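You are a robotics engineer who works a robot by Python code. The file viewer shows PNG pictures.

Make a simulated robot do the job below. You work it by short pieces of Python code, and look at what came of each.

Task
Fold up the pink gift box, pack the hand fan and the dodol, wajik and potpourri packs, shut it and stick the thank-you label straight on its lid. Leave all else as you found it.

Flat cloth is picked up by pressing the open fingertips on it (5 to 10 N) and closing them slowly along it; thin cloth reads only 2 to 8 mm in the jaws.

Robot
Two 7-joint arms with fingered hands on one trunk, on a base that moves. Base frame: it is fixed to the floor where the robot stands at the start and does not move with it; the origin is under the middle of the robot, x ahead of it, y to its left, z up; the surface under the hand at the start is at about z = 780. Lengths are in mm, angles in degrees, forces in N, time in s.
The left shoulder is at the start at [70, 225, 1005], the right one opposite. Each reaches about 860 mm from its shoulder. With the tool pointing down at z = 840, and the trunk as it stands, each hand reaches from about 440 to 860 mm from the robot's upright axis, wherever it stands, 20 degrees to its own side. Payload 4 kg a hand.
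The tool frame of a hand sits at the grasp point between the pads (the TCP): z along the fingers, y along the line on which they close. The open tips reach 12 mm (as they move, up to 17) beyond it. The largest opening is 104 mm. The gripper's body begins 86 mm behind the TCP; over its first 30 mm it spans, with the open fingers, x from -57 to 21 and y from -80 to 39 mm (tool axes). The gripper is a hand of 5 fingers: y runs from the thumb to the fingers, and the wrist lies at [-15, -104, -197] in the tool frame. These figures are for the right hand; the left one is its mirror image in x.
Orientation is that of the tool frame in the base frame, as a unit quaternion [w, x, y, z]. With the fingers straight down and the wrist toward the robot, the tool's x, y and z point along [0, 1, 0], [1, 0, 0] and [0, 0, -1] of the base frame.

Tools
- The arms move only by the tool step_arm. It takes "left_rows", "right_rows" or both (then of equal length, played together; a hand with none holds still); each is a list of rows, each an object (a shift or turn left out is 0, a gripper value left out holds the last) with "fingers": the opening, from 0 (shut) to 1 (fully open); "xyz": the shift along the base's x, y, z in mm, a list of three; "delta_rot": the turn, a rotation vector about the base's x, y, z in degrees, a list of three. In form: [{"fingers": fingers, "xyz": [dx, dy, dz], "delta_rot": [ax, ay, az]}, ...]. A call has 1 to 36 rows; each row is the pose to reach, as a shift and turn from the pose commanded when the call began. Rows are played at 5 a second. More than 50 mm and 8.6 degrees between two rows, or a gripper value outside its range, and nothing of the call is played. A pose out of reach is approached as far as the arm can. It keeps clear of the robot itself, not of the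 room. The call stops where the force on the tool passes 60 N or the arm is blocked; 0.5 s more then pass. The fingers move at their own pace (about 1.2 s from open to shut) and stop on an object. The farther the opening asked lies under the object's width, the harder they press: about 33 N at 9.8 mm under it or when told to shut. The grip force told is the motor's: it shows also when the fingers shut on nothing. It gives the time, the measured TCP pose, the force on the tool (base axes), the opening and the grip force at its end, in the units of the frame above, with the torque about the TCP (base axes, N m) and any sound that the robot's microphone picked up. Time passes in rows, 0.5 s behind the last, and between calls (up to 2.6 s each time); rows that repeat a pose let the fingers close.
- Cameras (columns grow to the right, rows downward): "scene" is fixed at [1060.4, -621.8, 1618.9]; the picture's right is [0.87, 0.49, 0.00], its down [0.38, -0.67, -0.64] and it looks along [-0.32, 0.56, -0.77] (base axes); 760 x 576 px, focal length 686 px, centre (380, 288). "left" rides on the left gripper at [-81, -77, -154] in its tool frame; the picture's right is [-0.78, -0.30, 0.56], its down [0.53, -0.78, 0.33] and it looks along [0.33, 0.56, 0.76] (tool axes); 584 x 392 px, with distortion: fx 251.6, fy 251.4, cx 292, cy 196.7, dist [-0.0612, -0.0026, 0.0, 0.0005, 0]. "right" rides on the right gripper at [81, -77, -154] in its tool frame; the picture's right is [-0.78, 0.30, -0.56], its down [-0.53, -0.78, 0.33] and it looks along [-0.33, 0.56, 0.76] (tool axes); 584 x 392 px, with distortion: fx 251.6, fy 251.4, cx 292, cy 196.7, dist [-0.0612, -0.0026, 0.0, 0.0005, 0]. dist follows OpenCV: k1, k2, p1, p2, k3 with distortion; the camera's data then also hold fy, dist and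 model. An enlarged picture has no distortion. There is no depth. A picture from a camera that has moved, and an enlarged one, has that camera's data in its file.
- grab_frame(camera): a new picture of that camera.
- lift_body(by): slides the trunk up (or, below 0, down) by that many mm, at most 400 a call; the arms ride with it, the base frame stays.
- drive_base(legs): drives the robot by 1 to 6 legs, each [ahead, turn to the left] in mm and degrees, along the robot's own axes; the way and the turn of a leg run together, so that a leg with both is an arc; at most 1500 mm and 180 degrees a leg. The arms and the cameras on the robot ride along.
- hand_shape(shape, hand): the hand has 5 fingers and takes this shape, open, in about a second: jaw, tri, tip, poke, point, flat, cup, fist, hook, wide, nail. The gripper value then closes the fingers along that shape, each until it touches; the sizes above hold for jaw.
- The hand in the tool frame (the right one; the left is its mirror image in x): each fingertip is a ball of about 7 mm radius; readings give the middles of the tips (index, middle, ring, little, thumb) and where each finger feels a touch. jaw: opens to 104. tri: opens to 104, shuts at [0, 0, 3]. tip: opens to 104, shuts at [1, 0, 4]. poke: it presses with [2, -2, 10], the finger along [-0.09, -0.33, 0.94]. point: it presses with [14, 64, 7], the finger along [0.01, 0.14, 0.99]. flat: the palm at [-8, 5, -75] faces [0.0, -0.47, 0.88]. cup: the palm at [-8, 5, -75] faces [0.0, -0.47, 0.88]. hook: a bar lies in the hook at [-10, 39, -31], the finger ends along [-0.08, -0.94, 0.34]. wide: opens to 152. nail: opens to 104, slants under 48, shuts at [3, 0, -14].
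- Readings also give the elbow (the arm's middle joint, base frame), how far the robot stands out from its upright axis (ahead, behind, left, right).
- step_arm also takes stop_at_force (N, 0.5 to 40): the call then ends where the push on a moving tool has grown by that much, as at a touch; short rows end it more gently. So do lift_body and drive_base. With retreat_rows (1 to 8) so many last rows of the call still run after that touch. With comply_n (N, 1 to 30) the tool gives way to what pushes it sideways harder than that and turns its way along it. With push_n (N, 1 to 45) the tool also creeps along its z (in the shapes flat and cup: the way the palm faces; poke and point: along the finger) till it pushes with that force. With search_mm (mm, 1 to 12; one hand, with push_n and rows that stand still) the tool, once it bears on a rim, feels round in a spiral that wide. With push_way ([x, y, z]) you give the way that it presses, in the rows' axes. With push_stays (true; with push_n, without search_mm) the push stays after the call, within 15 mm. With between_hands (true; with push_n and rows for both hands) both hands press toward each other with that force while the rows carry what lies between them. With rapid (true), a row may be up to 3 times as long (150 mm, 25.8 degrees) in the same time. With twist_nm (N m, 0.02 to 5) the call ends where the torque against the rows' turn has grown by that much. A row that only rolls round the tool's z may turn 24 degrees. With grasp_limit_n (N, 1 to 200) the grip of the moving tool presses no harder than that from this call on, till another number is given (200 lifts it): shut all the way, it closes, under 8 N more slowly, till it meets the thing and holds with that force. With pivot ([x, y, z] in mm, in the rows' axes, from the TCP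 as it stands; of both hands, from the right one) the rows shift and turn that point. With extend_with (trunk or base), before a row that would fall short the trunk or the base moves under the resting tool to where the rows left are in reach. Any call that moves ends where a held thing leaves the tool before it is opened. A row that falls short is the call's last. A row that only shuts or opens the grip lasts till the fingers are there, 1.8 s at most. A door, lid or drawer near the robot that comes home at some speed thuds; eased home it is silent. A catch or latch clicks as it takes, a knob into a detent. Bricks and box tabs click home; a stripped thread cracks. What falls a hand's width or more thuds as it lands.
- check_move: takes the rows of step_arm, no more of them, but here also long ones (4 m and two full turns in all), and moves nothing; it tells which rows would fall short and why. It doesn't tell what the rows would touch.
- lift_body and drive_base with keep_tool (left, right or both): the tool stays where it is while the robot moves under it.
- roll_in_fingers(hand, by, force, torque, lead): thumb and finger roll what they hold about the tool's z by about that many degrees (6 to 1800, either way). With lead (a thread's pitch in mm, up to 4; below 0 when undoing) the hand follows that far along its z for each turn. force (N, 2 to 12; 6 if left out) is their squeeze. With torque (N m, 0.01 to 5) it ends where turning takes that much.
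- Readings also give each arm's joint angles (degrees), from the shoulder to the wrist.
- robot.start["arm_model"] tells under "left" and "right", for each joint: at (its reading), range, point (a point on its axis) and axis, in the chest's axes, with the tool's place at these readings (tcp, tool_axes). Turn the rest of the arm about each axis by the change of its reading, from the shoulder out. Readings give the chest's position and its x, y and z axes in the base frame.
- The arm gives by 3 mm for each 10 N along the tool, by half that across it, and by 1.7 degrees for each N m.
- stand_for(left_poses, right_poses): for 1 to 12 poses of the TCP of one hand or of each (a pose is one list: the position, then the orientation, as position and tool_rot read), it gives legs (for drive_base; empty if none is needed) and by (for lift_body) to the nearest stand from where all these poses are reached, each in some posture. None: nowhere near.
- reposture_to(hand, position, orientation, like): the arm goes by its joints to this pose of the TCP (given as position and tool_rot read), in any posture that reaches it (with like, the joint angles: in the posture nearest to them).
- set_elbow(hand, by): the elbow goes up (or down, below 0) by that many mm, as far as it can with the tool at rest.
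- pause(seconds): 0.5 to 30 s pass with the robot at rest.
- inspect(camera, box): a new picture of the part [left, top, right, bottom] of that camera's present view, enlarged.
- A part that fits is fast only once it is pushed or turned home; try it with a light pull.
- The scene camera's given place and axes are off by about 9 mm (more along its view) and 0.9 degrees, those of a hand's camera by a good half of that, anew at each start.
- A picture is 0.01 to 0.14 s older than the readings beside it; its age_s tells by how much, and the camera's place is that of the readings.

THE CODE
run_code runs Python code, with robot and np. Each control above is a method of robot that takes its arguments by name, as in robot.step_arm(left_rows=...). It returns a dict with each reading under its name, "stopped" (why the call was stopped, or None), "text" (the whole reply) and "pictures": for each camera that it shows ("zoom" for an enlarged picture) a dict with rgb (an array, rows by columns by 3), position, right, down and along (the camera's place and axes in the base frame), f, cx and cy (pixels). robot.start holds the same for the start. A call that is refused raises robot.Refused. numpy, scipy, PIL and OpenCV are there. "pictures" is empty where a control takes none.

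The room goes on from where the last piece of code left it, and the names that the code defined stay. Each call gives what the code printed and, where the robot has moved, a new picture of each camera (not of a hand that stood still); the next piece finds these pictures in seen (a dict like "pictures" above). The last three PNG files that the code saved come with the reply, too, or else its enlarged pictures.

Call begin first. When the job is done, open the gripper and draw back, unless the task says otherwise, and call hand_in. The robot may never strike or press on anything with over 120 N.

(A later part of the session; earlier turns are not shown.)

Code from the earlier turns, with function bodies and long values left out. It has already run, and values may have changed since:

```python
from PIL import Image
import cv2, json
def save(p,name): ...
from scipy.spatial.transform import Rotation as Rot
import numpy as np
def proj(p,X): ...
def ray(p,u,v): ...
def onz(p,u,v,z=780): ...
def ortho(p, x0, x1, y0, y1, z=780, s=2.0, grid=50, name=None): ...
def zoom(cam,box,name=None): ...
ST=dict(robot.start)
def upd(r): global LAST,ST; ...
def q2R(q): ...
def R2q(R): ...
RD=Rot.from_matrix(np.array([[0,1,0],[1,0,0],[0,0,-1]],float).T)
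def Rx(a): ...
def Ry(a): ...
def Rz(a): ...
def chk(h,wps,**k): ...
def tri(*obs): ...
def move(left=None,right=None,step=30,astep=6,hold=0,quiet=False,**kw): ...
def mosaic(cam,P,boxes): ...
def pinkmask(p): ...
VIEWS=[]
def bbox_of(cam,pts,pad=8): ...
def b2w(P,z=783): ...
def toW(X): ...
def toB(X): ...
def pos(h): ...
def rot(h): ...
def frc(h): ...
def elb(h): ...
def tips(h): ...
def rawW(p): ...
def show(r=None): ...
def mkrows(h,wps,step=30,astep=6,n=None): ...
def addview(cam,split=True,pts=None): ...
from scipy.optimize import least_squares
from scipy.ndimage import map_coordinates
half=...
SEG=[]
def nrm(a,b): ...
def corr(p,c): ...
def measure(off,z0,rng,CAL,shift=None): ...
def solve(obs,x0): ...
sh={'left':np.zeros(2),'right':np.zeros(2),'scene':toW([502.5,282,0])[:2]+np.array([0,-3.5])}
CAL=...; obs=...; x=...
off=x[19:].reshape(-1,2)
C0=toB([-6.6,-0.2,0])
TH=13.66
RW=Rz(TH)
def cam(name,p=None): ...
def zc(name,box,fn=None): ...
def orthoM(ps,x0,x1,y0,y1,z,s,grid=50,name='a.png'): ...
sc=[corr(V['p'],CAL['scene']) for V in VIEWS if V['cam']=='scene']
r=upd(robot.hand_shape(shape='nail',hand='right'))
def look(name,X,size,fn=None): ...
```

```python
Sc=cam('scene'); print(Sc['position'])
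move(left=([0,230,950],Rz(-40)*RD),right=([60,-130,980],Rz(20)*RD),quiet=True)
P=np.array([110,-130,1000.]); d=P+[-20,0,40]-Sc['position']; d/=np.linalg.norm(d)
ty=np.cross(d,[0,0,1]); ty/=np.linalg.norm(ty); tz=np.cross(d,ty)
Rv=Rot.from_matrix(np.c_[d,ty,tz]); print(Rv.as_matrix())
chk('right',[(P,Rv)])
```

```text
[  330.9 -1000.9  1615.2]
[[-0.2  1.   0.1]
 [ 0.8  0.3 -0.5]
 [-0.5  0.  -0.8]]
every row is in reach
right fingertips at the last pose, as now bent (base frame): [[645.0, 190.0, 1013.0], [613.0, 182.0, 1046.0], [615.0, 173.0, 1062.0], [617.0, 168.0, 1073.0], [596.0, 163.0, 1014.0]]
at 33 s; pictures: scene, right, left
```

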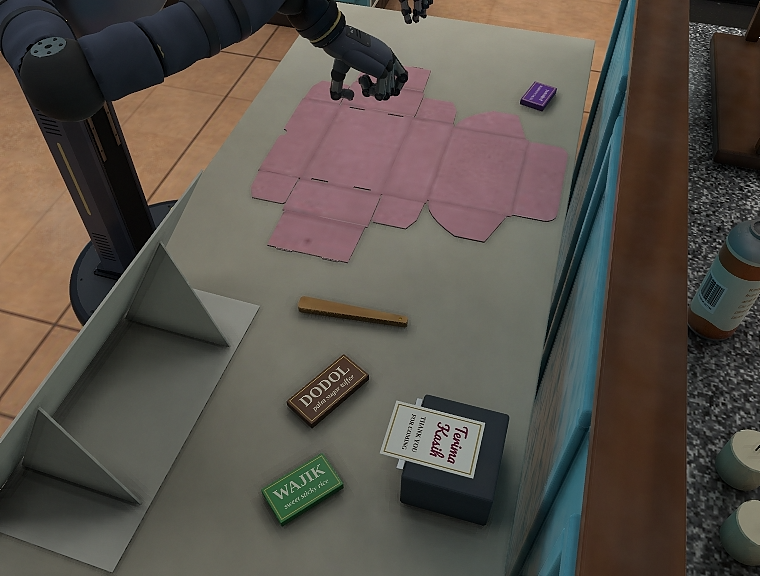

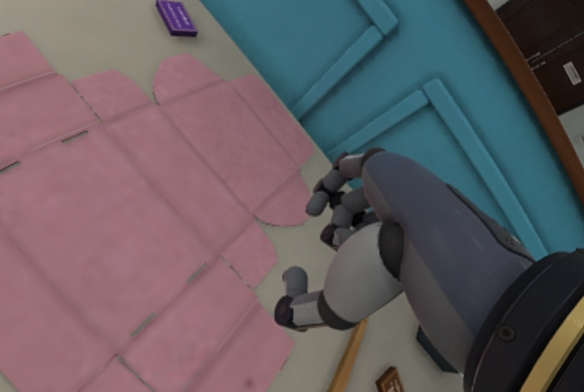

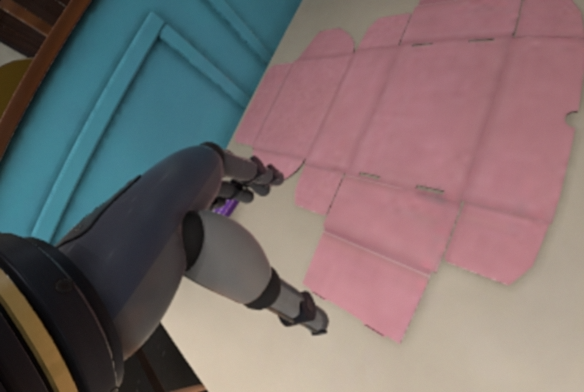

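```python
move(left=([0,300,950],Rz(-40)*RD),right=(P,Rv))
def side(h,label,s=2.2,y0=-130,y1=125,z0=-200,z1=25,cname='scene',x=0):
    p=look(cname,pos(h)+rot(h).apply([0,(y0+y1)/2,(z0+z1)/2]),max(y1-y0,(z1-z0)*1.32)*1.1)
    Y,Z=np.meshgrid(np.arange(y0,y1,1/s),np.arange(z0,z1,1/s))
    Pp=pos(h)+np.stack([np.full_like(Y,x),Y,Z],-1)@rot(h).as_matrix().T
    uv=proj(p,Pp).astype(np.float32)
    im=cv2.remap(p['rgb'].astype(np.uint8),uv[...,0],uv[...,1],cv2.INTER_CUBIC)
    im=np.clip(255*(im/255.)**0.6,0,255).astype(np.uint8)
    g=20 if s<6 else 5
    for y in range(int(np.ceil(y0/g)*g),y1,g):
        cv2.putText(im,str(y),(int((y-y0)*s)-10,im.shape[0]-3),0,0.33,(255,255,0),1)
        for z in range(int(np.ceil(z0/g)*g),z1,g): cv2.drawMarker(im,(int((y-y0)*s),int((z-z0)*s)),(255,255,0),cv2.MARKER_CROSS,3,1)
    for z in range(int(np.ceil(z0/g)*g),z1,g): cv2.putText(im,str(z),(0,int((z-z0)*s)+4),0,0.33,(255,255,0),1)
    for t in ST[h+'_fingertips']: cv2.circle(im,(int((t[1]-y0)*s),int((t[2]-z0)*s)),int(7*s),(0,255,0),1)
    cv2.putText(im,label,(60,20),0,0.7,(255,255,255),2)
    print(label,ST[h+'_fingertips'])
    return im
def shape(h,s,f=None):
    upd(robot.hand_shape(shape=s,hand=h))
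    if f is not None: move(**{h:(None,None,f)},hold=1,quiet=True)
ims=[side('right','nail .4')]
Image.fromarray(side('right','nail',s=11,y0=-70,y1=60,z0=-45,z1=10)).save('c.png')
for s_,f in [('point',None),('poke',None),('flat',None),('hook',None),('jaw',1),('jaw',0),('tip',0.0),('wide',1)]:
    shape('right',s_,f); ims.append(side('right',s_+' '+str(f)))
Image.fromarray(np.vstack([np.hstack(ims[:3]),np.hstack(ims[3:6])])).save('a.png')
Image.fromarray(np.hstack(ims[6:9])).save('b.png')
```

```text
l p [  1.  298.3 949. ] z [-0.01, 0.0, -1.0] y [0.77, -0.64, -0.01] F [-0.4  0.3 -0.4] w 103.6 g 0.2 j [54, 63, -41, 105, 82, -72, -6] e [-326, 526, 1053]
r p [ 109.9 -129.3 1001.2] z [0.14, -0.52, -0.84] y [0.97, 0.26, -0.0] F [-0.1 -0.4 -0.1] w 40.8 g 0.0 j [102, 25, -99, 90, 53, -83, 42] e [-169, -335, 1196]
nail .4 [[2.4, 27.0, -13.5], [-9.1, -4.5, -47.1], [-24.9, -7.3, -54.7], [-36.1, -8.4, -61.4], [0.6, -29.1, -14.9]]
nail [[2.4, 27.0, -13.5], [-9.1, -4.5, -47.1], [-24.9, -7.3, -54.7], [-36.1, -8.4, -61.4], [0.6, -29.1, -14.9]]
point None [[14.5, 64.4, -0.6], [-10.6, -7.8, -52.0], [-24.7, -10.1, -56.9], [-36.9, -10.6, -62.7], [19.5, 32.9, -27.3]]
poke None [[0.5, 12.5, 6.0], [-9.9, -3.7, -42.8], [-24.7, -7.4, -51.0], [-38.0, -7.7, -56.4], [35.1, 39.6, -29.6]]
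flat None [[11.1, 93.7, -22.9], [-10.7, 103.5, -16.7], [-31.8, 92.8, -18.6], [-58.0, 67.3, -28.5], [43.3, 53.8, -46.0]]
hook None [[8.0, 32.4, -16.4], [-10.3, 38.0, -9.0], [-28.4, 33.7, -14.6], [-46.3, 24.8, -28.8], [49.1, 48.8, -41.4]]
jaw 1 [[6.3, 59.1, 3.0], [-10.2, 58.8, 3.4], [-27.8, 60.1, -0.1], [-42.7, 55.8, -19.0], [0.5, -59.9, 2.2]]
jaw 0 [[6.5, 4.0, 5.1], [-11.2, 3.1, 3.4], [-27.2, 3.5, 1.3], [-43.0, 43.1, -12.9], [1.0, -7.3, 4.4]]
tip 0.0 [[1.9, 3.0, 3.7], [-8.7, -3.7, -50.9], [-24.9, -7.9, -58.3], [-36.3, -8.5, -65.0], [-3.3, -3.1, 1.7]]
wide 1 [[6.3, 82.1, -13.5], [-11.0, 82.7, -13.3], [-28.1, 83.2, -17.1], [-45.0, 75.1, -35.2], [-0.2, -83.1, -15.0]]
at 53 s; pictures: scene, right, left, c.png, a.png, b.png
```

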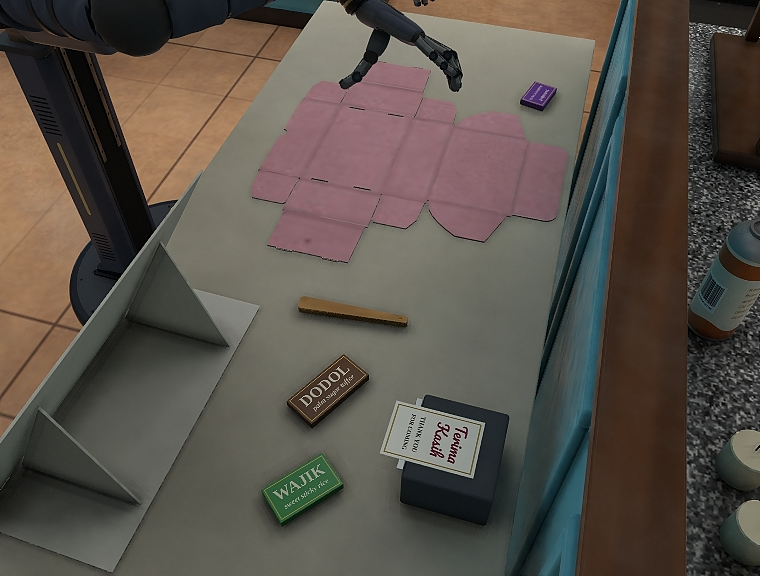

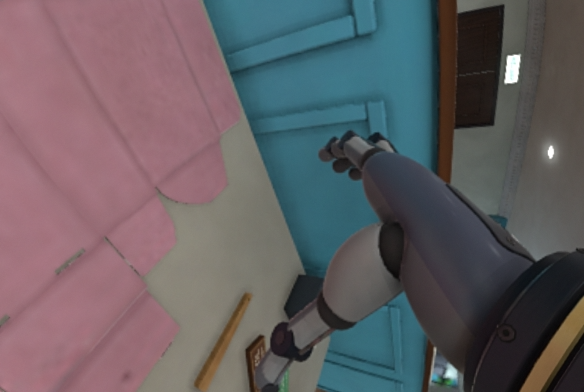

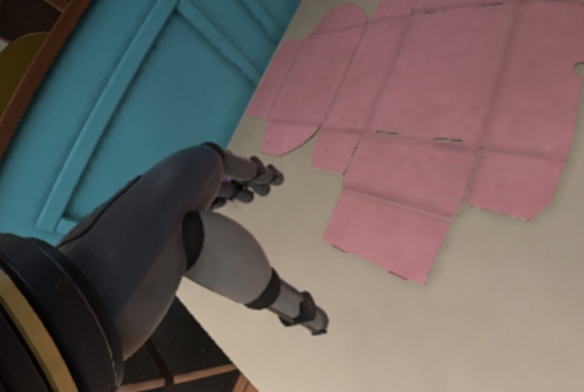

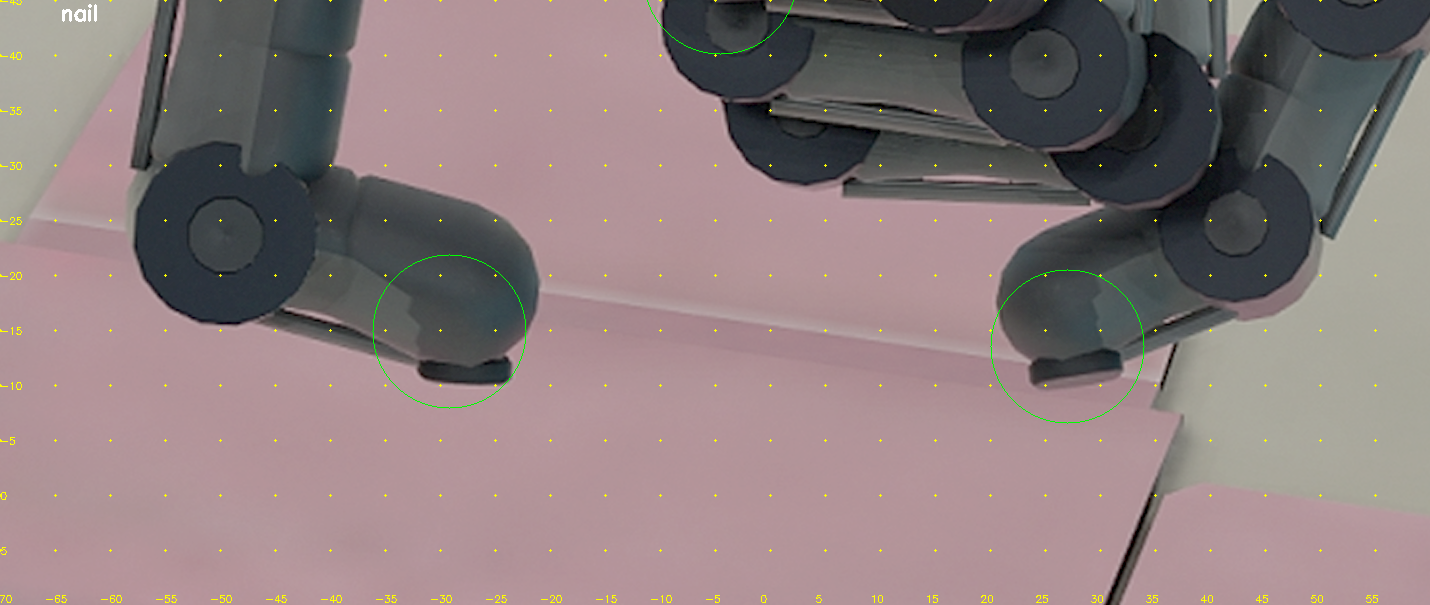

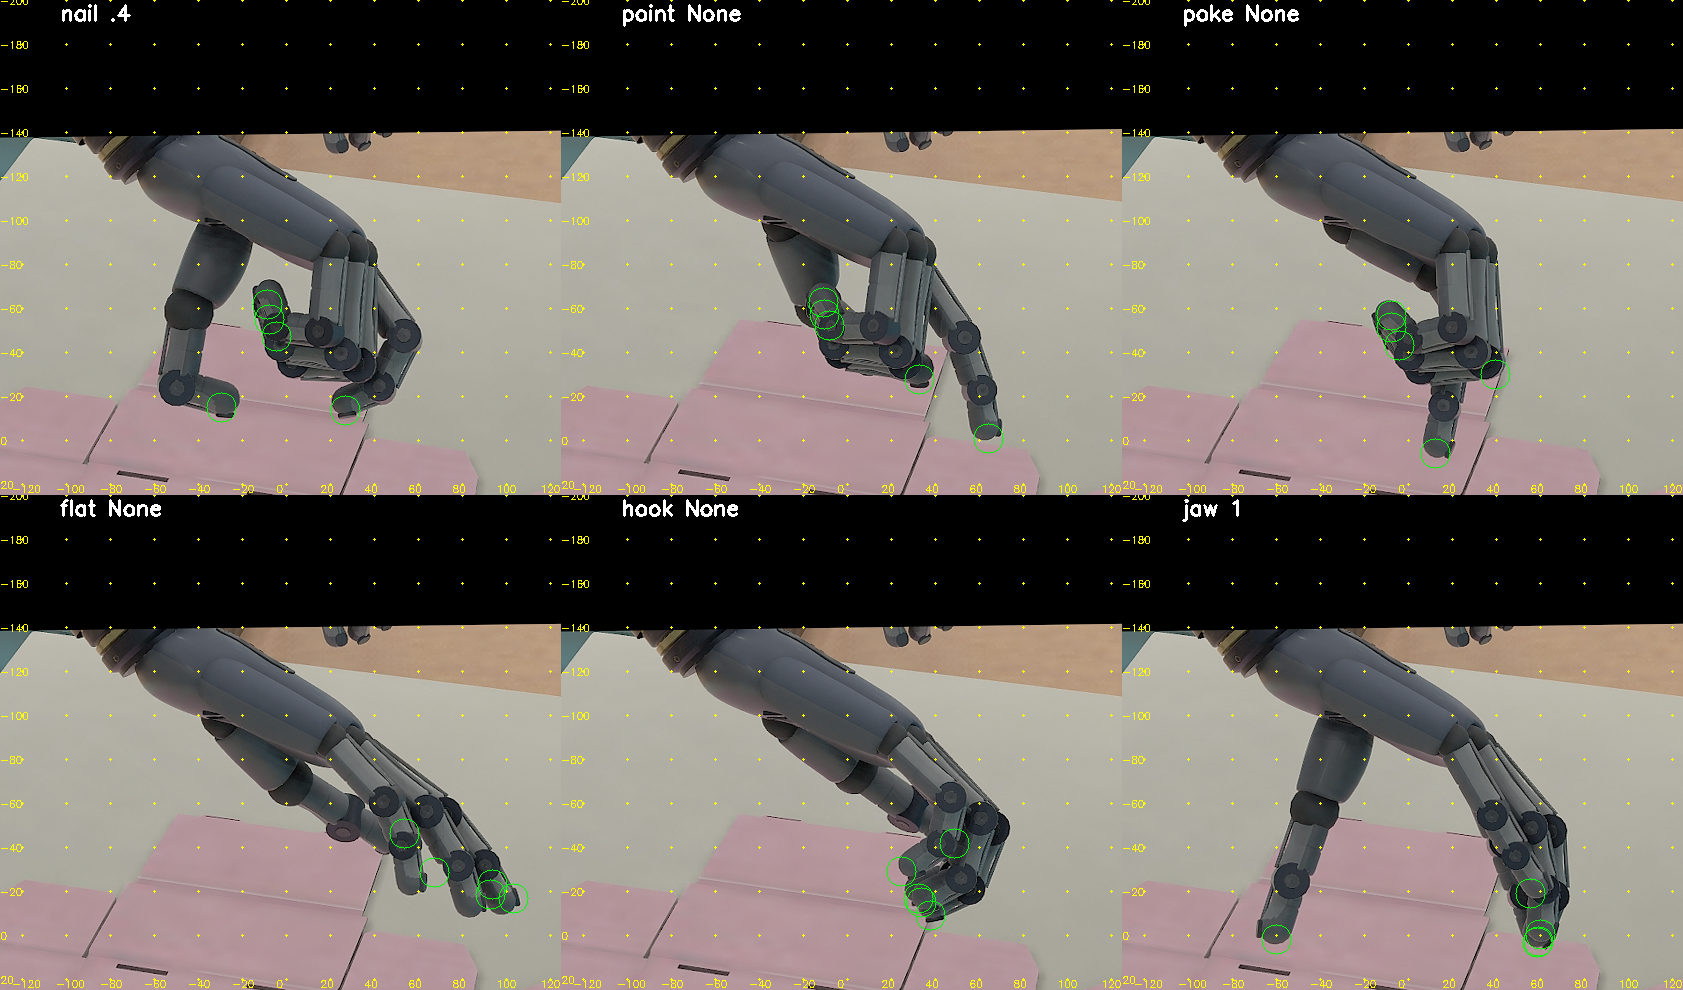

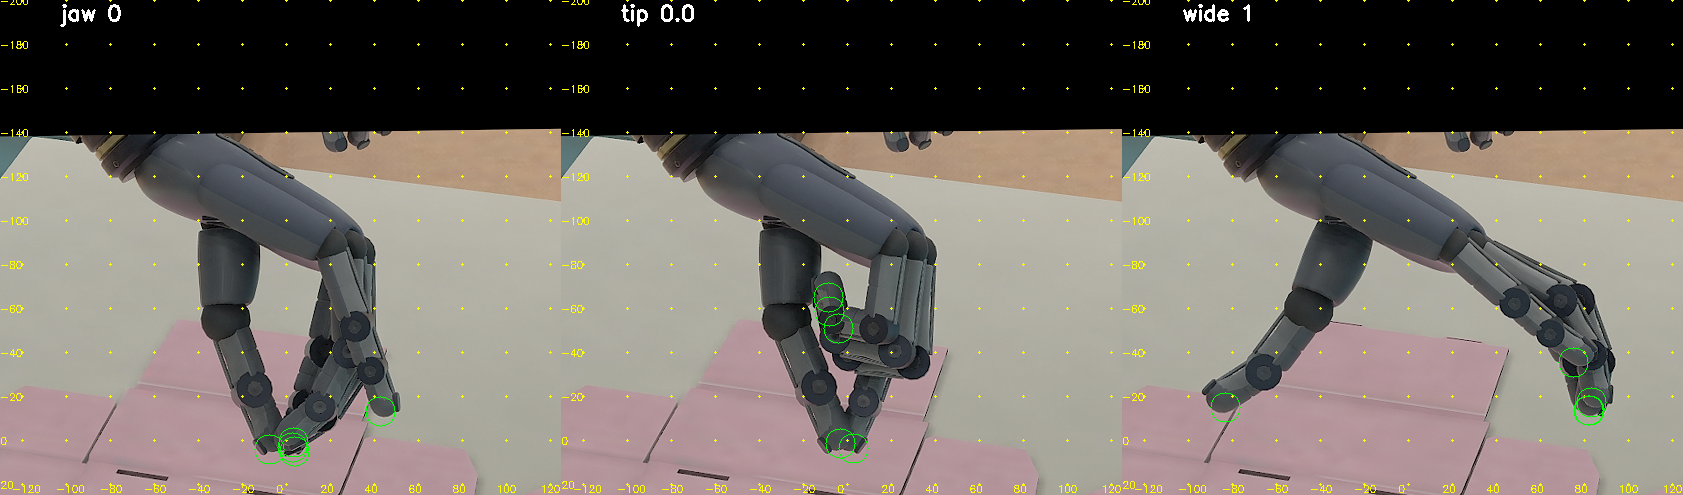

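```python
def fix(left=None,right=None,tol=0.6,n=2):
    for i in range(n):
        kw={}
        for h,t in(('left',left),('right',right)):
            if t is not None and (np.linalg.norm(pos(h)-np.array(t[0]))>tol or np.degrees((rot(h)*t[1].inv()).magnitude())>0.5): kw[h]=(t[0],t[1])
        if not kw: break
        move(**kw,quiet=True,hold=1)
def go(left=None,right=None,**k):
    r=move(left=left,right=right,quiet=True,**k)
    if not r['stopped']:
        f=lambda t: None if t is None else (t if isinstance(t,tuple) else t[-1])
        l,rr=f(left),f(right)
        ok=lambda t: t if (t is not None and t[0] is not None and t[1] is not None) else None
        fix(ok(l),ok(rr))
    show(r); return r
def touch(h,d,F=2.0,step=2.0,**k):
    r=move(**{h:(pos(h)+np.array(d,float),None)},step=step,stop_at_force=F,quiet=True,**k); show(); return r
shape('right','nail',0.4)
Rn=Rz(0)*RD
chk('right',[([-100,-90,900],Rz(10)*RD),([-200,-70,830],Rn),([-200,-70,780],Rn)])
go(right=[([-100,-90,900],Rz(10)*RD),([-200,-70,805],Rn)])
touch('right',[0,0,-40],F=2,step=1.5)
print(LAST['text']); print(tips('right'))
```

```text
every row is in reach
right fingertips at the last pose, as now bent (base frame): [[337.0, 161.0, 796.0], [308.0, 144.0, 828.0], [309.0, 127.0, 836.0], [310.0, 116.0, 843.0], [283.0, 148.0, 796.0]]
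l p [  0.9 298.2 949.1] z [-0.01, 0.0, -1.0] y [0.77, -0.64, -0.01] F [-0.6 -0.2 -0.3] w 103.6 g 0.0 j [54, 63, -41, 105, 82, -72, -6] e [-327, 526, 1053]
r p [-201.3  -70.2  804.7] z [-0.0, -0.0, -1.0] y [1.0, 0.01, -0.0] F [0.1 0.6 0.2] w 42.2 g 0.0 j [70, 33, -108, 142, 23, -100, 109] e [-206, -376, 1030]
STOPPED: stopped in row 23 (right hand): the force on the tool changed by as much as was asked; the commanded pose now lies on the row's line, as far along as the tool got
l p [  0.8 298.  949.2] z [-0.01, 0.0, -1.0] y [0.77, -0.64, -0.01] F [ 1.   0.6 -1. ] w 103.6 g 0.2 j [54, 63, -41, 105, 82, -72, -6] e [-327, 526, 1053]
r p [-199.9  -69.4  773.5] z [-0.0, -0.0, -1.0] y [1.0, 0.01, -0.0] F [-0.7 -0.7  2.1] w 42.2 g 0.1 j [67, 33, -111, 138, 18, -97, 110] e [-211, -381, 1018]
t: 64.7
left_position: [419.0, 558.1, 949.2]
left_tool_rot: [-0.002, 0.849, 0.528, -0.002]
left_wrist_force: [0.8, 0.8, -1.0]
left_moment: [0.0, -0.01, -0.03]
left_grip_width: 103.6
left_gripper_force: 0.2
left_shape: jaw
left_fingertips: [[-5.5, 58.4, 3.6], [11.5, 58.2, 3.7], [28.2, 60.4, 0.5], [43.0, 56.6, -18.7], [-0.2, -59.3, 2.6]]
left_joint angles: [53.6, 63.2, -41.1, 105.2, 82.3, -72.1, -6.0]
left_elbow: [47.0, 702.1, 1053.4]
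right_position: [310.8, 153.7, 773.5]
right_tool_rot: [0.0, 0.614, 0.789, -0.002]
right_wrist_force: [-0.5, -0.8, 2.1]
right_moment: [-0.01, -0.02, -0.02]
right_grip_width: 42.2
right_gripper_force: 0.1
right_shape: nail
right_fingertips: [[1.4, 27.8, -14.4], [-9.0, -3.9, -46.6], [-25.6, -6.6, -54.5], [-36.9, -7.6, -62.0], [0.5, -28.7, -14.2]]
right_touch: [[6.1, 24.1, -6.4], -, -, -, -]
right_joint angles: [67.2, 32.9, -111.3, 138.2, 17.5, -96.7, 110.0]
right_elbow: [373.5, -151.4, 1018.2]
right joints allow a turn about the tool's z of: [60.0, -80.0]
trunk travel left (down, up): [-631.0, 309.0]
robot x, y, heading: [-37.4, 151.9, 12.9]
stands out: [618.0, 270.0, 592.0, 461.0]
chest position: [-38.1, 153.6, 1135.6]
chest axes: [[0.9741, 0.226, 0.0001], [-0.226, 0.9741, -0.0001], [-0.0001, 0.0, 1.0]]
stopped in row 23 (right hand): the force on the tool changed by as much as was asked; the commanded pose now lies on the row's line, as far along as the tool got
[[-172.   -67.7  787.8]
 [-203.5  -78.3  820.1]
 [-206.   -94.9  828.1]
 [-206.9 -106.2  835.6]
 [-228.5  -69.1  787.8]]
at 65 s; pictures: scene, right
```

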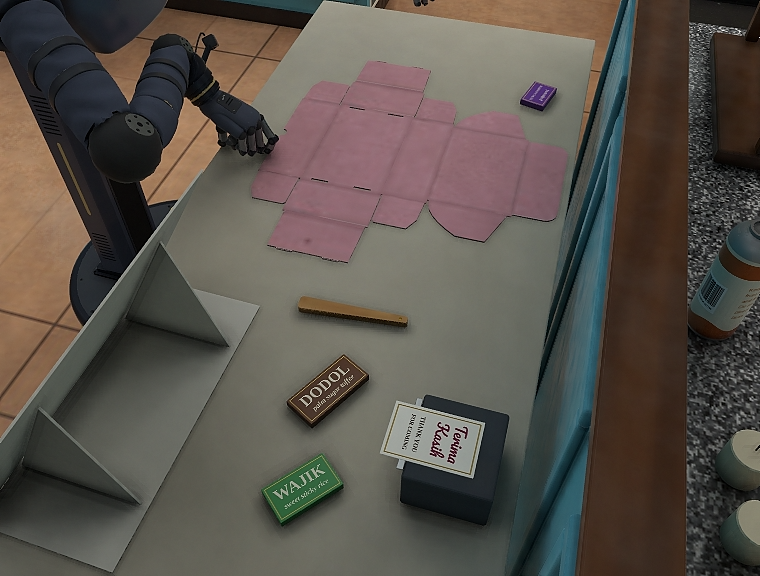

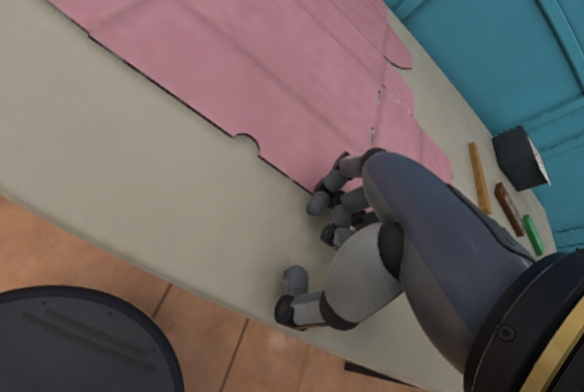

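```python
move(right=(pos('right')+[0,0,6],None),quiet=True)
shape('left','tip',0.0)
Rl=Rz(-70)*RD
go(left=[([20,120,900],Rl),([25,75,812],Rl)])
touch('left',[0,0,-30],F=2.5,step=1.5)
print(ST.get('left_touch'),ST['left_fingertips']); print(tips('left'))
look('right',[-159,-10,783],110,'a.png');
```

```text
l p [ 25.   74.4 811.8] z [-0.0, 0.0, -1.0] y [0.34, -0.94, -0.0] F [ 1.3 -0.1 -0.4] w 0.0 g 32.9 j [53, 30, -56, 88, 74, -66, -26] e [-223, 387, 970]
r p [-199.7  -71.2  777.4] z [-0.01, -0.0, -1.0] y [1.0, 0.01, -0.01] F [ 0.4  0.2 -0.2] w 43.0 g 0.0 j [68, 33, -111, 139, 18, -97, 110] e [-209, -380, 1020]
STOPPED: stopped in row 20 (left hand): the force on the tool changed by as much as was asked; the commanded pose now lies on the row's line, as far along as the tool got
l p [ 23.8  70.9 791.7] z [0.0, -0.01, -1.0] y [0.34, -0.94, 0.01] F [-1.4 -2.2  7.9] w 0.0 g 33.4 j [51, 29, -57, 86, 73, -64, -28] e [-230, 380, 958]
r p [-200.6  -71.2  779.2] z [-0.0, -0.0, -1.0] y [1.0, 0.01, -0.0] F [-0.7  0.8 -0.2] w 43.0 g 0.1 j [68, 33, -111, 139, 18, -97, 110] e [-209, -380, 1020]
[None, None, None, None, [2.7, 0.6, -2.4]] [[-4.0, -7.2, 0.3], [9.5, -2.2, -47.7], [25.4, -6.5, -55.6], [35.8, -8.8, -62.5], [7.1, 5.4, -1.2]]
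[[ 17.6  76.3 791.3]
 [ 31.8  76.4 839.4]
 [ 45.2  85.9 847.3]
 [ 54.2  91.6 854.2]
 [ 32.3  68.2 793. ]]
at 79 s; pictures: scene, right, left, a.png
```

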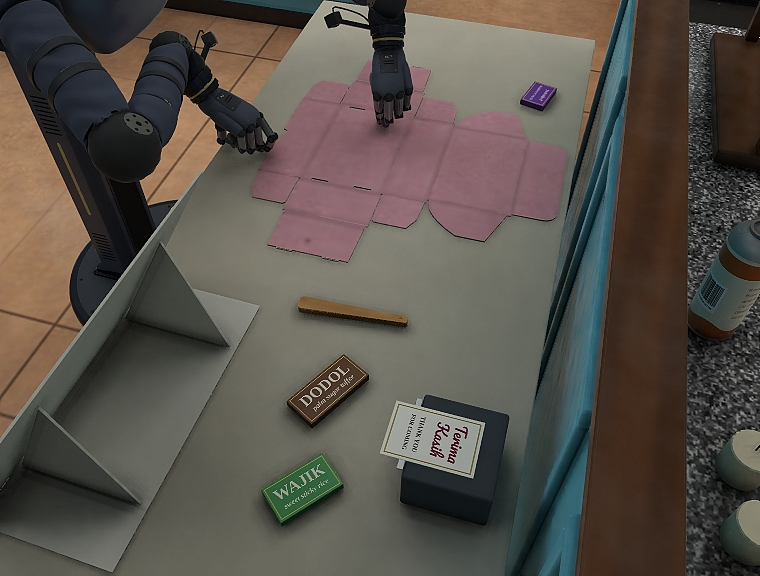

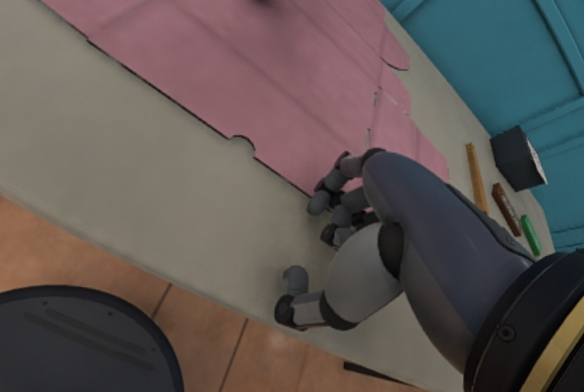

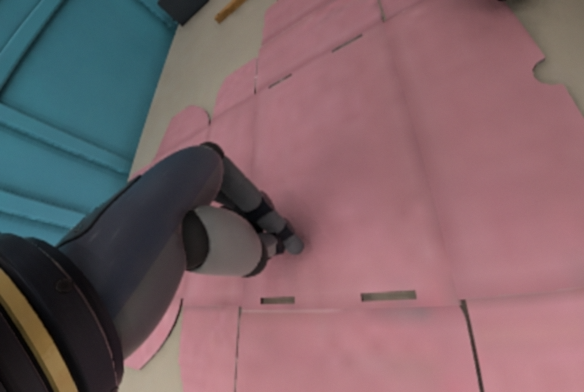

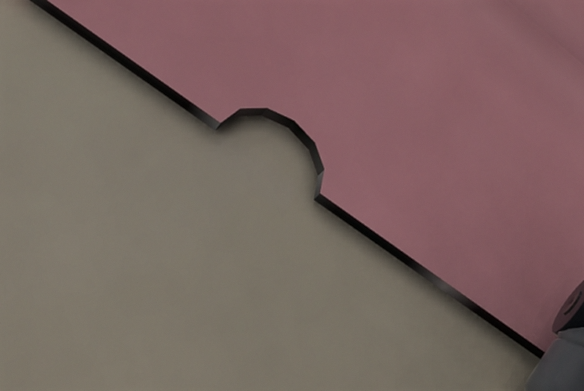

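```python
def solve(obs,x0):
    vi=obs[:,0].astype(int); si=obs[:,1].astype(int)
    A=np.array([s[0] for s in SEG])[si]; B=np.array([s[1] for s in SEG])[si]; N=np.array([nrm(*s) for s in SEG])[si]
    cams=['left','right','scene']
    def res(x,full=False):
        off=x[19:].reshape(-1,2); z0=x[18]; r=np.zeros(len(obs))
        for v in np.unique(vi):
            V=VIEWS[v]; c=cams.index(V['cam']); p=corr(V['p'],x[6*c:6*c+6]); k=vi==v
            d=((obs[k,2]-p['cx'])/p['f'])[:,None]*p['right']+((obs[k,3]-p['cy'])/p['f'])[:,None]*p['down']+p['along']
            X=p['position']+d*((z0-p['position'][2])/d[:,2])[:,None]
            e=X[:,:2]-A[k]; L=B[k]-A[k]; t=(e*L).sum(1)/(L*L).sum(1)
            r[k]=((e*N[k]).sum(1)-(off[si[k],0]*(1-t)+off[si[k],1]*t))/np.sqrt(1+obs[k,4]**2)
        if full: return r
        pr=np.concatenate([x[6*c:6*c+6]/np.array([5,5,5,.5,.5,.5]) for c in range(3)])*0.7
        return np.r_[r,pr,x[19:]*0.01,(z0-783)*300]
    s=least_squares(res,x0,loss='soft_l1',f_scale=0.5)
    return s.x,res(s.x,True)
x[19:]=0
for it,rng in enumerate([8,5,4]):
    obs=measure(x[19:].reshape(-1,2),x[18],rng,CAL)
    obs=obs[obs[:,4]<0.15]; x[18]=783
    x,r=solve(obs,x); CAL={c:x[6*i:6*i+6] for i,c in enumerate(['left','right','scene'])}
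    print(len(obs),'rms',np.sqrt(np.mean(r**2)),np.median(abs(r)),'z0',x[18],{k:np.round(v,2).tolist() for k,v in CAL.items()})
off=x[19:].reshape(-1,2)
for si,(a,b) in enumerate(SEG):
    n=nrm(a,b); print(si,a+n*off[si,0],b+n*off[si,1],(obs[:,1]==si).sum(),end=' | ')
def mark(p,pts,r=7,col=(0,255,0),im=None):
    im=p['rgb'].astype(np.uint8).copy() if im is None else im
    for X in np.atleast_2d(pts):
        uv=proj(p,X); d=(X-p['position'])@p['along']
        if d>5: cv2.circle(im,(int(round(uv[0])),int(round(uv[1]))),max(1,int(r*p['f']/d)),col,1)
    return im
p=look('right',pos('right')+[0,0,15],130); Image.fromarray(mark(p,tips('right'))).save('a.png')
p=look('left',pos('left')+[0,0,15],130); Image.fromarray(mark(p,tips('left'))).save('b.png')
p=look('scene',(pos('left')+pos('right'))/2,350); Image.fromarray(mark(p,np.r_[tips('left'),tips('right')])).save('c.png')
```

```text
1619 rms 0.5465715189444067 0.24828262345901367 z0 783.000122572814 {'left': [4.03, 2.18, -1.01, -0.11, -0.27, 0.03], 'right': [-3.26, -2.63, 1.68, -0.5, -0.15, 0.57], 'scene': [-13.26, 3.06, 7.04, 0.14, -0.23, -0.23]}
1664 rms 0.4616459366336807 0.230636438378975 z0 783.0001031151419 {'left': [3.93, 1.98, -1.11, -0.12, -0.26, 0.05], 'right': [-3.23, -2.48, 1.57, -0.5, -0.14, 0.58], 'scene': [-14.58, 3.01, 7.77, 0.15, -0.19, -0.21]}
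1634 rms 0.4201119500030459 0.21332395327604237 z0 783.0000772593874 {'left': [3.68, 1.89, -0.97, -0.11, -0.24, 0.04], 'right': [-3.11, -2.56, 1.72, -0.5, -0.15, 0.58], 'scene': [-14.52, 2.81, 8.1, 0.14, -0.18, -0.21]}
0 [-159.8   22. ] [-159.6  108. ] 54 | 1 [-159.5 -108. ] [-159.8  -22. ] 50 | 2 [-157.1  125. ] [-154.7  160.1] 46 | 3 [-154.8 -160.1] [-157.2 -125. ] 42 | 4 [-152.3  168.2] [-142.8  186.9] 42 | 5 [-143.3 -187.1] [-152.8 -168.4] 42 | 6 [-138.   188.9] [-90. 189.] 78 | 7 [ -90. -190.] [-138. -190.] 48 | 8 [-73.7 218.1] [-71.4 285. ] 52 | 9 [ -71.7 -285. ] [ -74.  -218.1] 43 | 10 [-14.  290.6] [ 22.  290.6] 69 | 11 [  22.  -291.5] [ -14.  -291.3] 44 | 12 [ 70.7 285. ] [ 73.1 218. ] 55 | 13 [  72.5 -218. ] [  70.7 -285. ] 58 | 14 [ 92.  188.9] [138.  188.7] 93 | 15 [ 138.  -189.8] [  92.  -189.8] 79 | 16 [142.4 186.1] [152.1 167. ] 90 | 17 [ 152.2 -167.1] [ 142.4 -186.2] 78 | 18 [232.  182.2] [273.  182.3] 87 | 19 [ 273.  -183.4] [ 232.  -183.3] 77 | 20 [277.9 175.9] [299.8 114.9] 68 | 21 [ 299.9 -114.9] [ 277.8 -175.9] 59 | 22 [320.  103.7] [360.  103.7] 84 | 23 [ 360.  -105.1] [ 320.  -105.1] 77 | 24 [385.  75.] [384.8   2. ] 55 | 25 [384.9  -2. ] [384.9 -75. ] 64 |
at 79 s; pictures: a.png, b.png, c.png
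```

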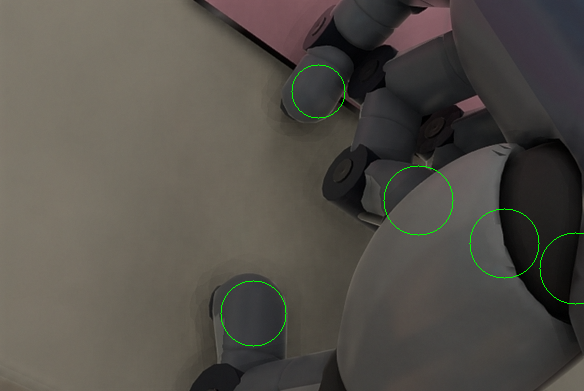

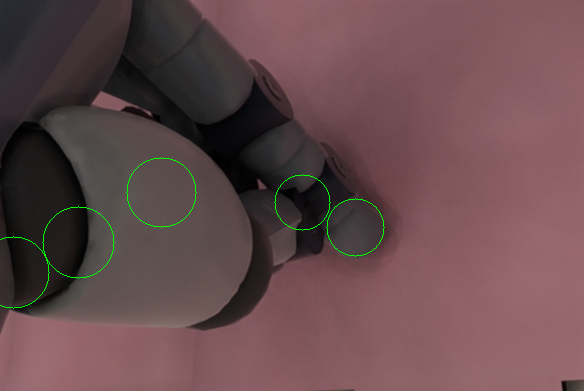

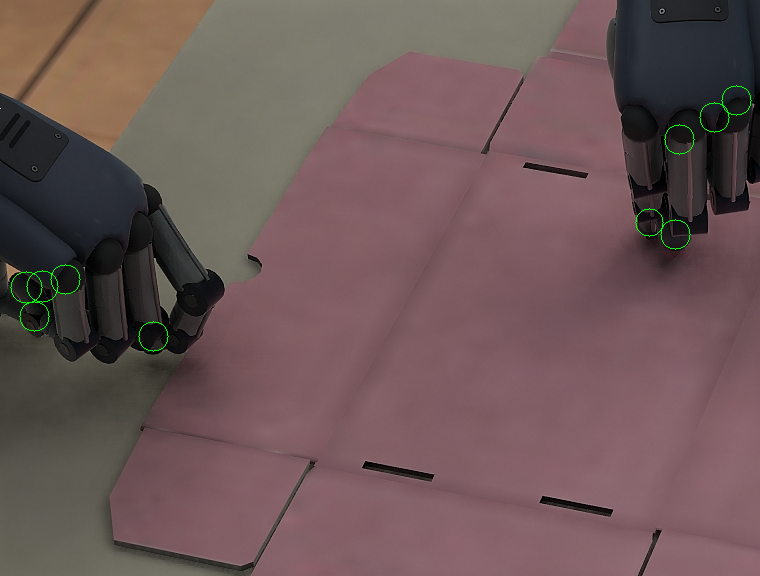

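```python
def tcp(X,R,pt): return np.array(X,float)-R.apply(np.array(pt,float))
TN=np.array([0.5,-24,-6.4])
Rn=Ry(-6)*RD
go(right=[([-200,-70,792],Rn),(tcp([-166,-55,788],Rn,TN),Rn)])
touch('right',[0,0,-12],F=1.8,step=1.0)
print(ST.get('right_touch'),pos('right')+rot('right').apply(TN))
for i in range(4):
    move(right=(pos('right')+[3,0,-0.3],None),step=1.5,hold=2,quiet=True)
    print(pos('right')+rot('right').apply(TN),frc('right'),frc('left'),ST.get('right_touch'),ST['right_fingertips'][4])
look('right',pos('right')+[-15,0,10],110,'a.png');
```

```text
l p [ 24.8  73.7 785.3] z [-0.0, 0.0, -1.0] y [0.34, -0.94, -0.0] F [1.1 0.2 0.5] w 0.0 g 33.0 j [51, 29, -57, 85, 72, -64, -28] e [-225, 382, 959]
r p [-141.7  -55.8  782.7] z [0.11, 0.0, -0.99] y [0.99, 0.0, 0.11] F [-0.3  0.9  0.1] w 43.0 g 0.0 j [69, 31, -109, 131, 15, -94, 108] e [-201, -367, 1029]
STOPPED: stopped in row 10 (right hand): the force on the tool changed by as much as was asked; the commanded pose now lies on the row's line, as far along as the tool got
l p [ 24.8  73.7 785.4] z [-0.0, 0.0, -1.0] y [0.34, -0.94, -0.0] F [-0.6  0.6  0.1] w 0.0 g 33.5 j [51, 29, -57, 85, 72, -64, -28] e [-225, 382, 959]
r p [-140.7  -53.6  775.5] z [0.11, 0.0, -0.99] y [0.99, 0.0, 0.11] F [ 0.2 -1.   1.4] w 42.3 g 0.0 j [69, 30, -110, 130, 15, -93, 108] e [-198, -364, 1023]
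[None, None, None, None, [-3.2, -30.6, -6.7]] [-165.2  -53.2  779.3]
[-162.1  -54.6  779. ] [-1.1  0.6  2.5] [-0.1 -0.6  0. ] [None, None, None, None, [-2.7, -32.3, -6.7]] [0.6, -28.8, -15.2]
[-159.5  -54.3  779.6] [-1.1 -0.3  2.5] [-0.2  0.1 -0.1] [None, None, None, None, [-3.0, -29.8, -7.0]] [1.1, -27.7, -14.9]
[-157.4  -54.6  780.6] [-2.   0.1  2.3] [0.  0.2 1.1] [None, None, None, None, [-2.9, -29.8, -6.8]] [1.4, -28.3, -14.7]
[-154.6  -52.4  779.4] [-1.4 -0.7  3.4] [-0.4  0.5  0.2] [None, None, None, None, [-2.0, -31.3, -7.3]] [1.4, -28.3, -14.7]
at 89 s; pictures: scene, right, left, a.png
```

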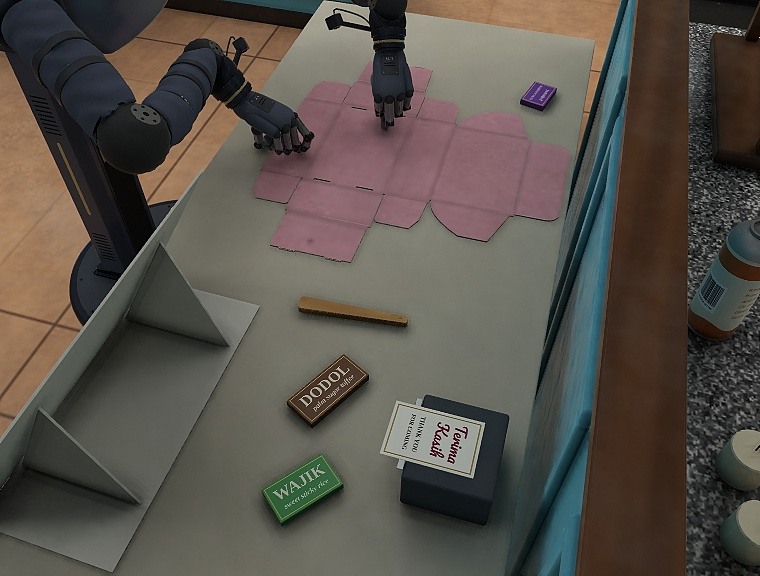

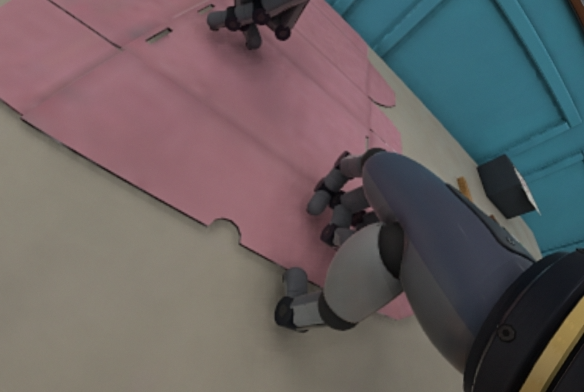

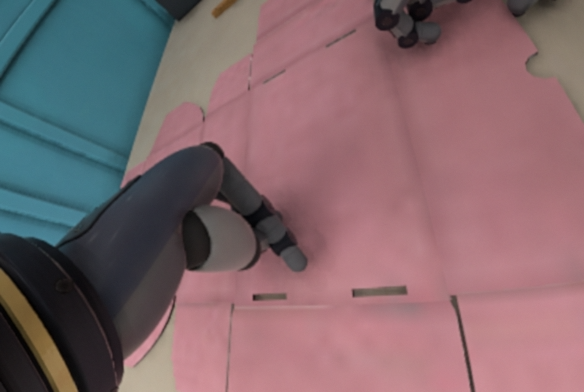

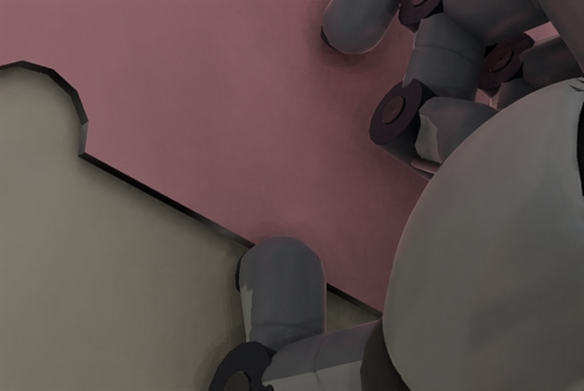

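```python
move(left=(pos('left')+[0,0,35],None,1.0),right=(pos('right')+[-4,0,0],None),quiet=True,hold=2)
shape('left','poke'); upd(robot.pause(seconds=1)); print(ST['left_fingertips'])
go(left=([25,75,800],Rl))
touch('left',[0,0,-15],F=2.5,step=1.5)
def press(h,F,way=[0,0,-1],n=6):
    r=upd(robot.step_arm(**{h+'_rows':[{'xyz':[0,0,0]}]*n},push_n=F,push_way=RW.apply(way).tolist(),push_stays=True)); show(); return r
press('left',10); print(LAST['text'].split('\n')[-1]); print(ST['left_fingertips'],ST.get('left_touch'))
for i in range(5):
    move(right=(pos('right')+[2.5,0,0],None),step=1.5,hold=2,quiet=True)
    print(pos('right')+rot('right').apply(TN),frc('right'),frc('left'),LAST.get('right_touch'),ST['right_fingertips'][4])
look('right',pos('right')+[-15,0,10],110,'a.png');
```

```text
[[-2.2, 0.6, 3.2], [9.1, -3.8, -45.1], [25.6, -6.9, -55.7], [36.6, -8.5, -62.4], [-5.7, -2.7, -41.1]]
l p [ 26.7  76.2 799.9] z [0.01, -0.0, -1.0] y [0.34, -0.94, 0.01] F [-0.4 -0.3 -0.2] w 0.0 g 0.0 j [52, 30, -56, 87, 73, -65, -28] e [-229, 386, 962]
r p [-133.4  -53.   774.8] z [0.11, 0.0, -0.99] y [0.99, 0.0, 0.11] F [-0.5 -0.8  4.2] w 43.3 g 0.0 j [69, 31, -109, 130, 15, -92, 107] e [-200, -371, 1027]
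STOPPED: stopped in row 6 (left hand): the force on the tool changed by as much as was asked; the commanded pose now lies on the row's line, as far along as the tool got
l p [ 26.1  76.  793.9] z [0.01, -0.0, -1.0] y [0.34, -0.94, 0.01] F [0.3 0.9 0.2] w 0.0 g 0.1 j [51, 30, -56, 86, 72, -64, -28] e [-228, 383, 962]
r p [-133.4  -53.   775. ] z [0.11, 0.0, -0.99] y [0.99, 0.0, 0.11] F [-0.2 -0.   0.6] w 42.3 g 0.1 j [69, 31, -109, 130, 15, -92, 107] e [-199, -368, 1029]
l p [ 28.3  74.3 793.7] z [0.01, -0.01, -1.0] y [0.34, -0.94, 0.02] F [-0.7  1.6 11.7] w 0.0 g 0.1 j [51, 30, -56, 86, 72, -64, -29] e [-227, 384, 956]
r p [-133.6  -55.3  777.1] z [0.11, 0.0, -0.99] y [0.99, 0.0, 0.11] F [0.5 0.4 0. ] w 43.1 g 0.0 j [69, 31, -109, 130, 15, -92, 107] e [-202, -367, 1025]
chest axes: [[0.9741, 0.2262, 0.0013], [-0.2262, 0.9741, 0.0], [-0.0012, -0.0003, 1.0]]
[[-2.3, -2.3, 2.2], [9.1, -3.8, -45.1], [25.6, -6.9, -55.7], [36.6, -8.5, -62.4], [-5.7, -2.7, -41.1]] [[-6.1, 2.4, 10.3], None, None, None, None]
[-155.6  -54.5  779.4] [ 0.1 -0.4 -0.4] [-2.   2.7 10.3] None [1.0, -29.3, -14.5]
[-153.2  -54.4  780.7] [-2.9 -2.1  1.5] [-1.   2.3  9.6] [None, None, None, None, [-2.8, -26.5, -7.4]] [1.0, -29.3, -14.5]
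[-151.6  -55.   780.2] [-3.9 -1.6  1.2] [ 0.6  0.5 10.5] [None, None, None, None, [-1.9, -26.2, -6.6]] [1.0, -29.3, -14.5]
[-149.6  -55.2  780.5] [-3.8 -0.4  2. ] [3.8 1.3 9.1] [None, None, None, None, [-2.7, -25.6, -6.9]] [1.5, -29.4, -13.9]
[-146.2  -55.9  779.3] [-2.1 -0.5  1.6] [ 2.1 -2.3  7.5] [None, None, None, None, [-2.8, -25.2, -7.0]] [1.1, -28.7, -15.0]
at 104 s; pictures: scene, right, left, a.png
```

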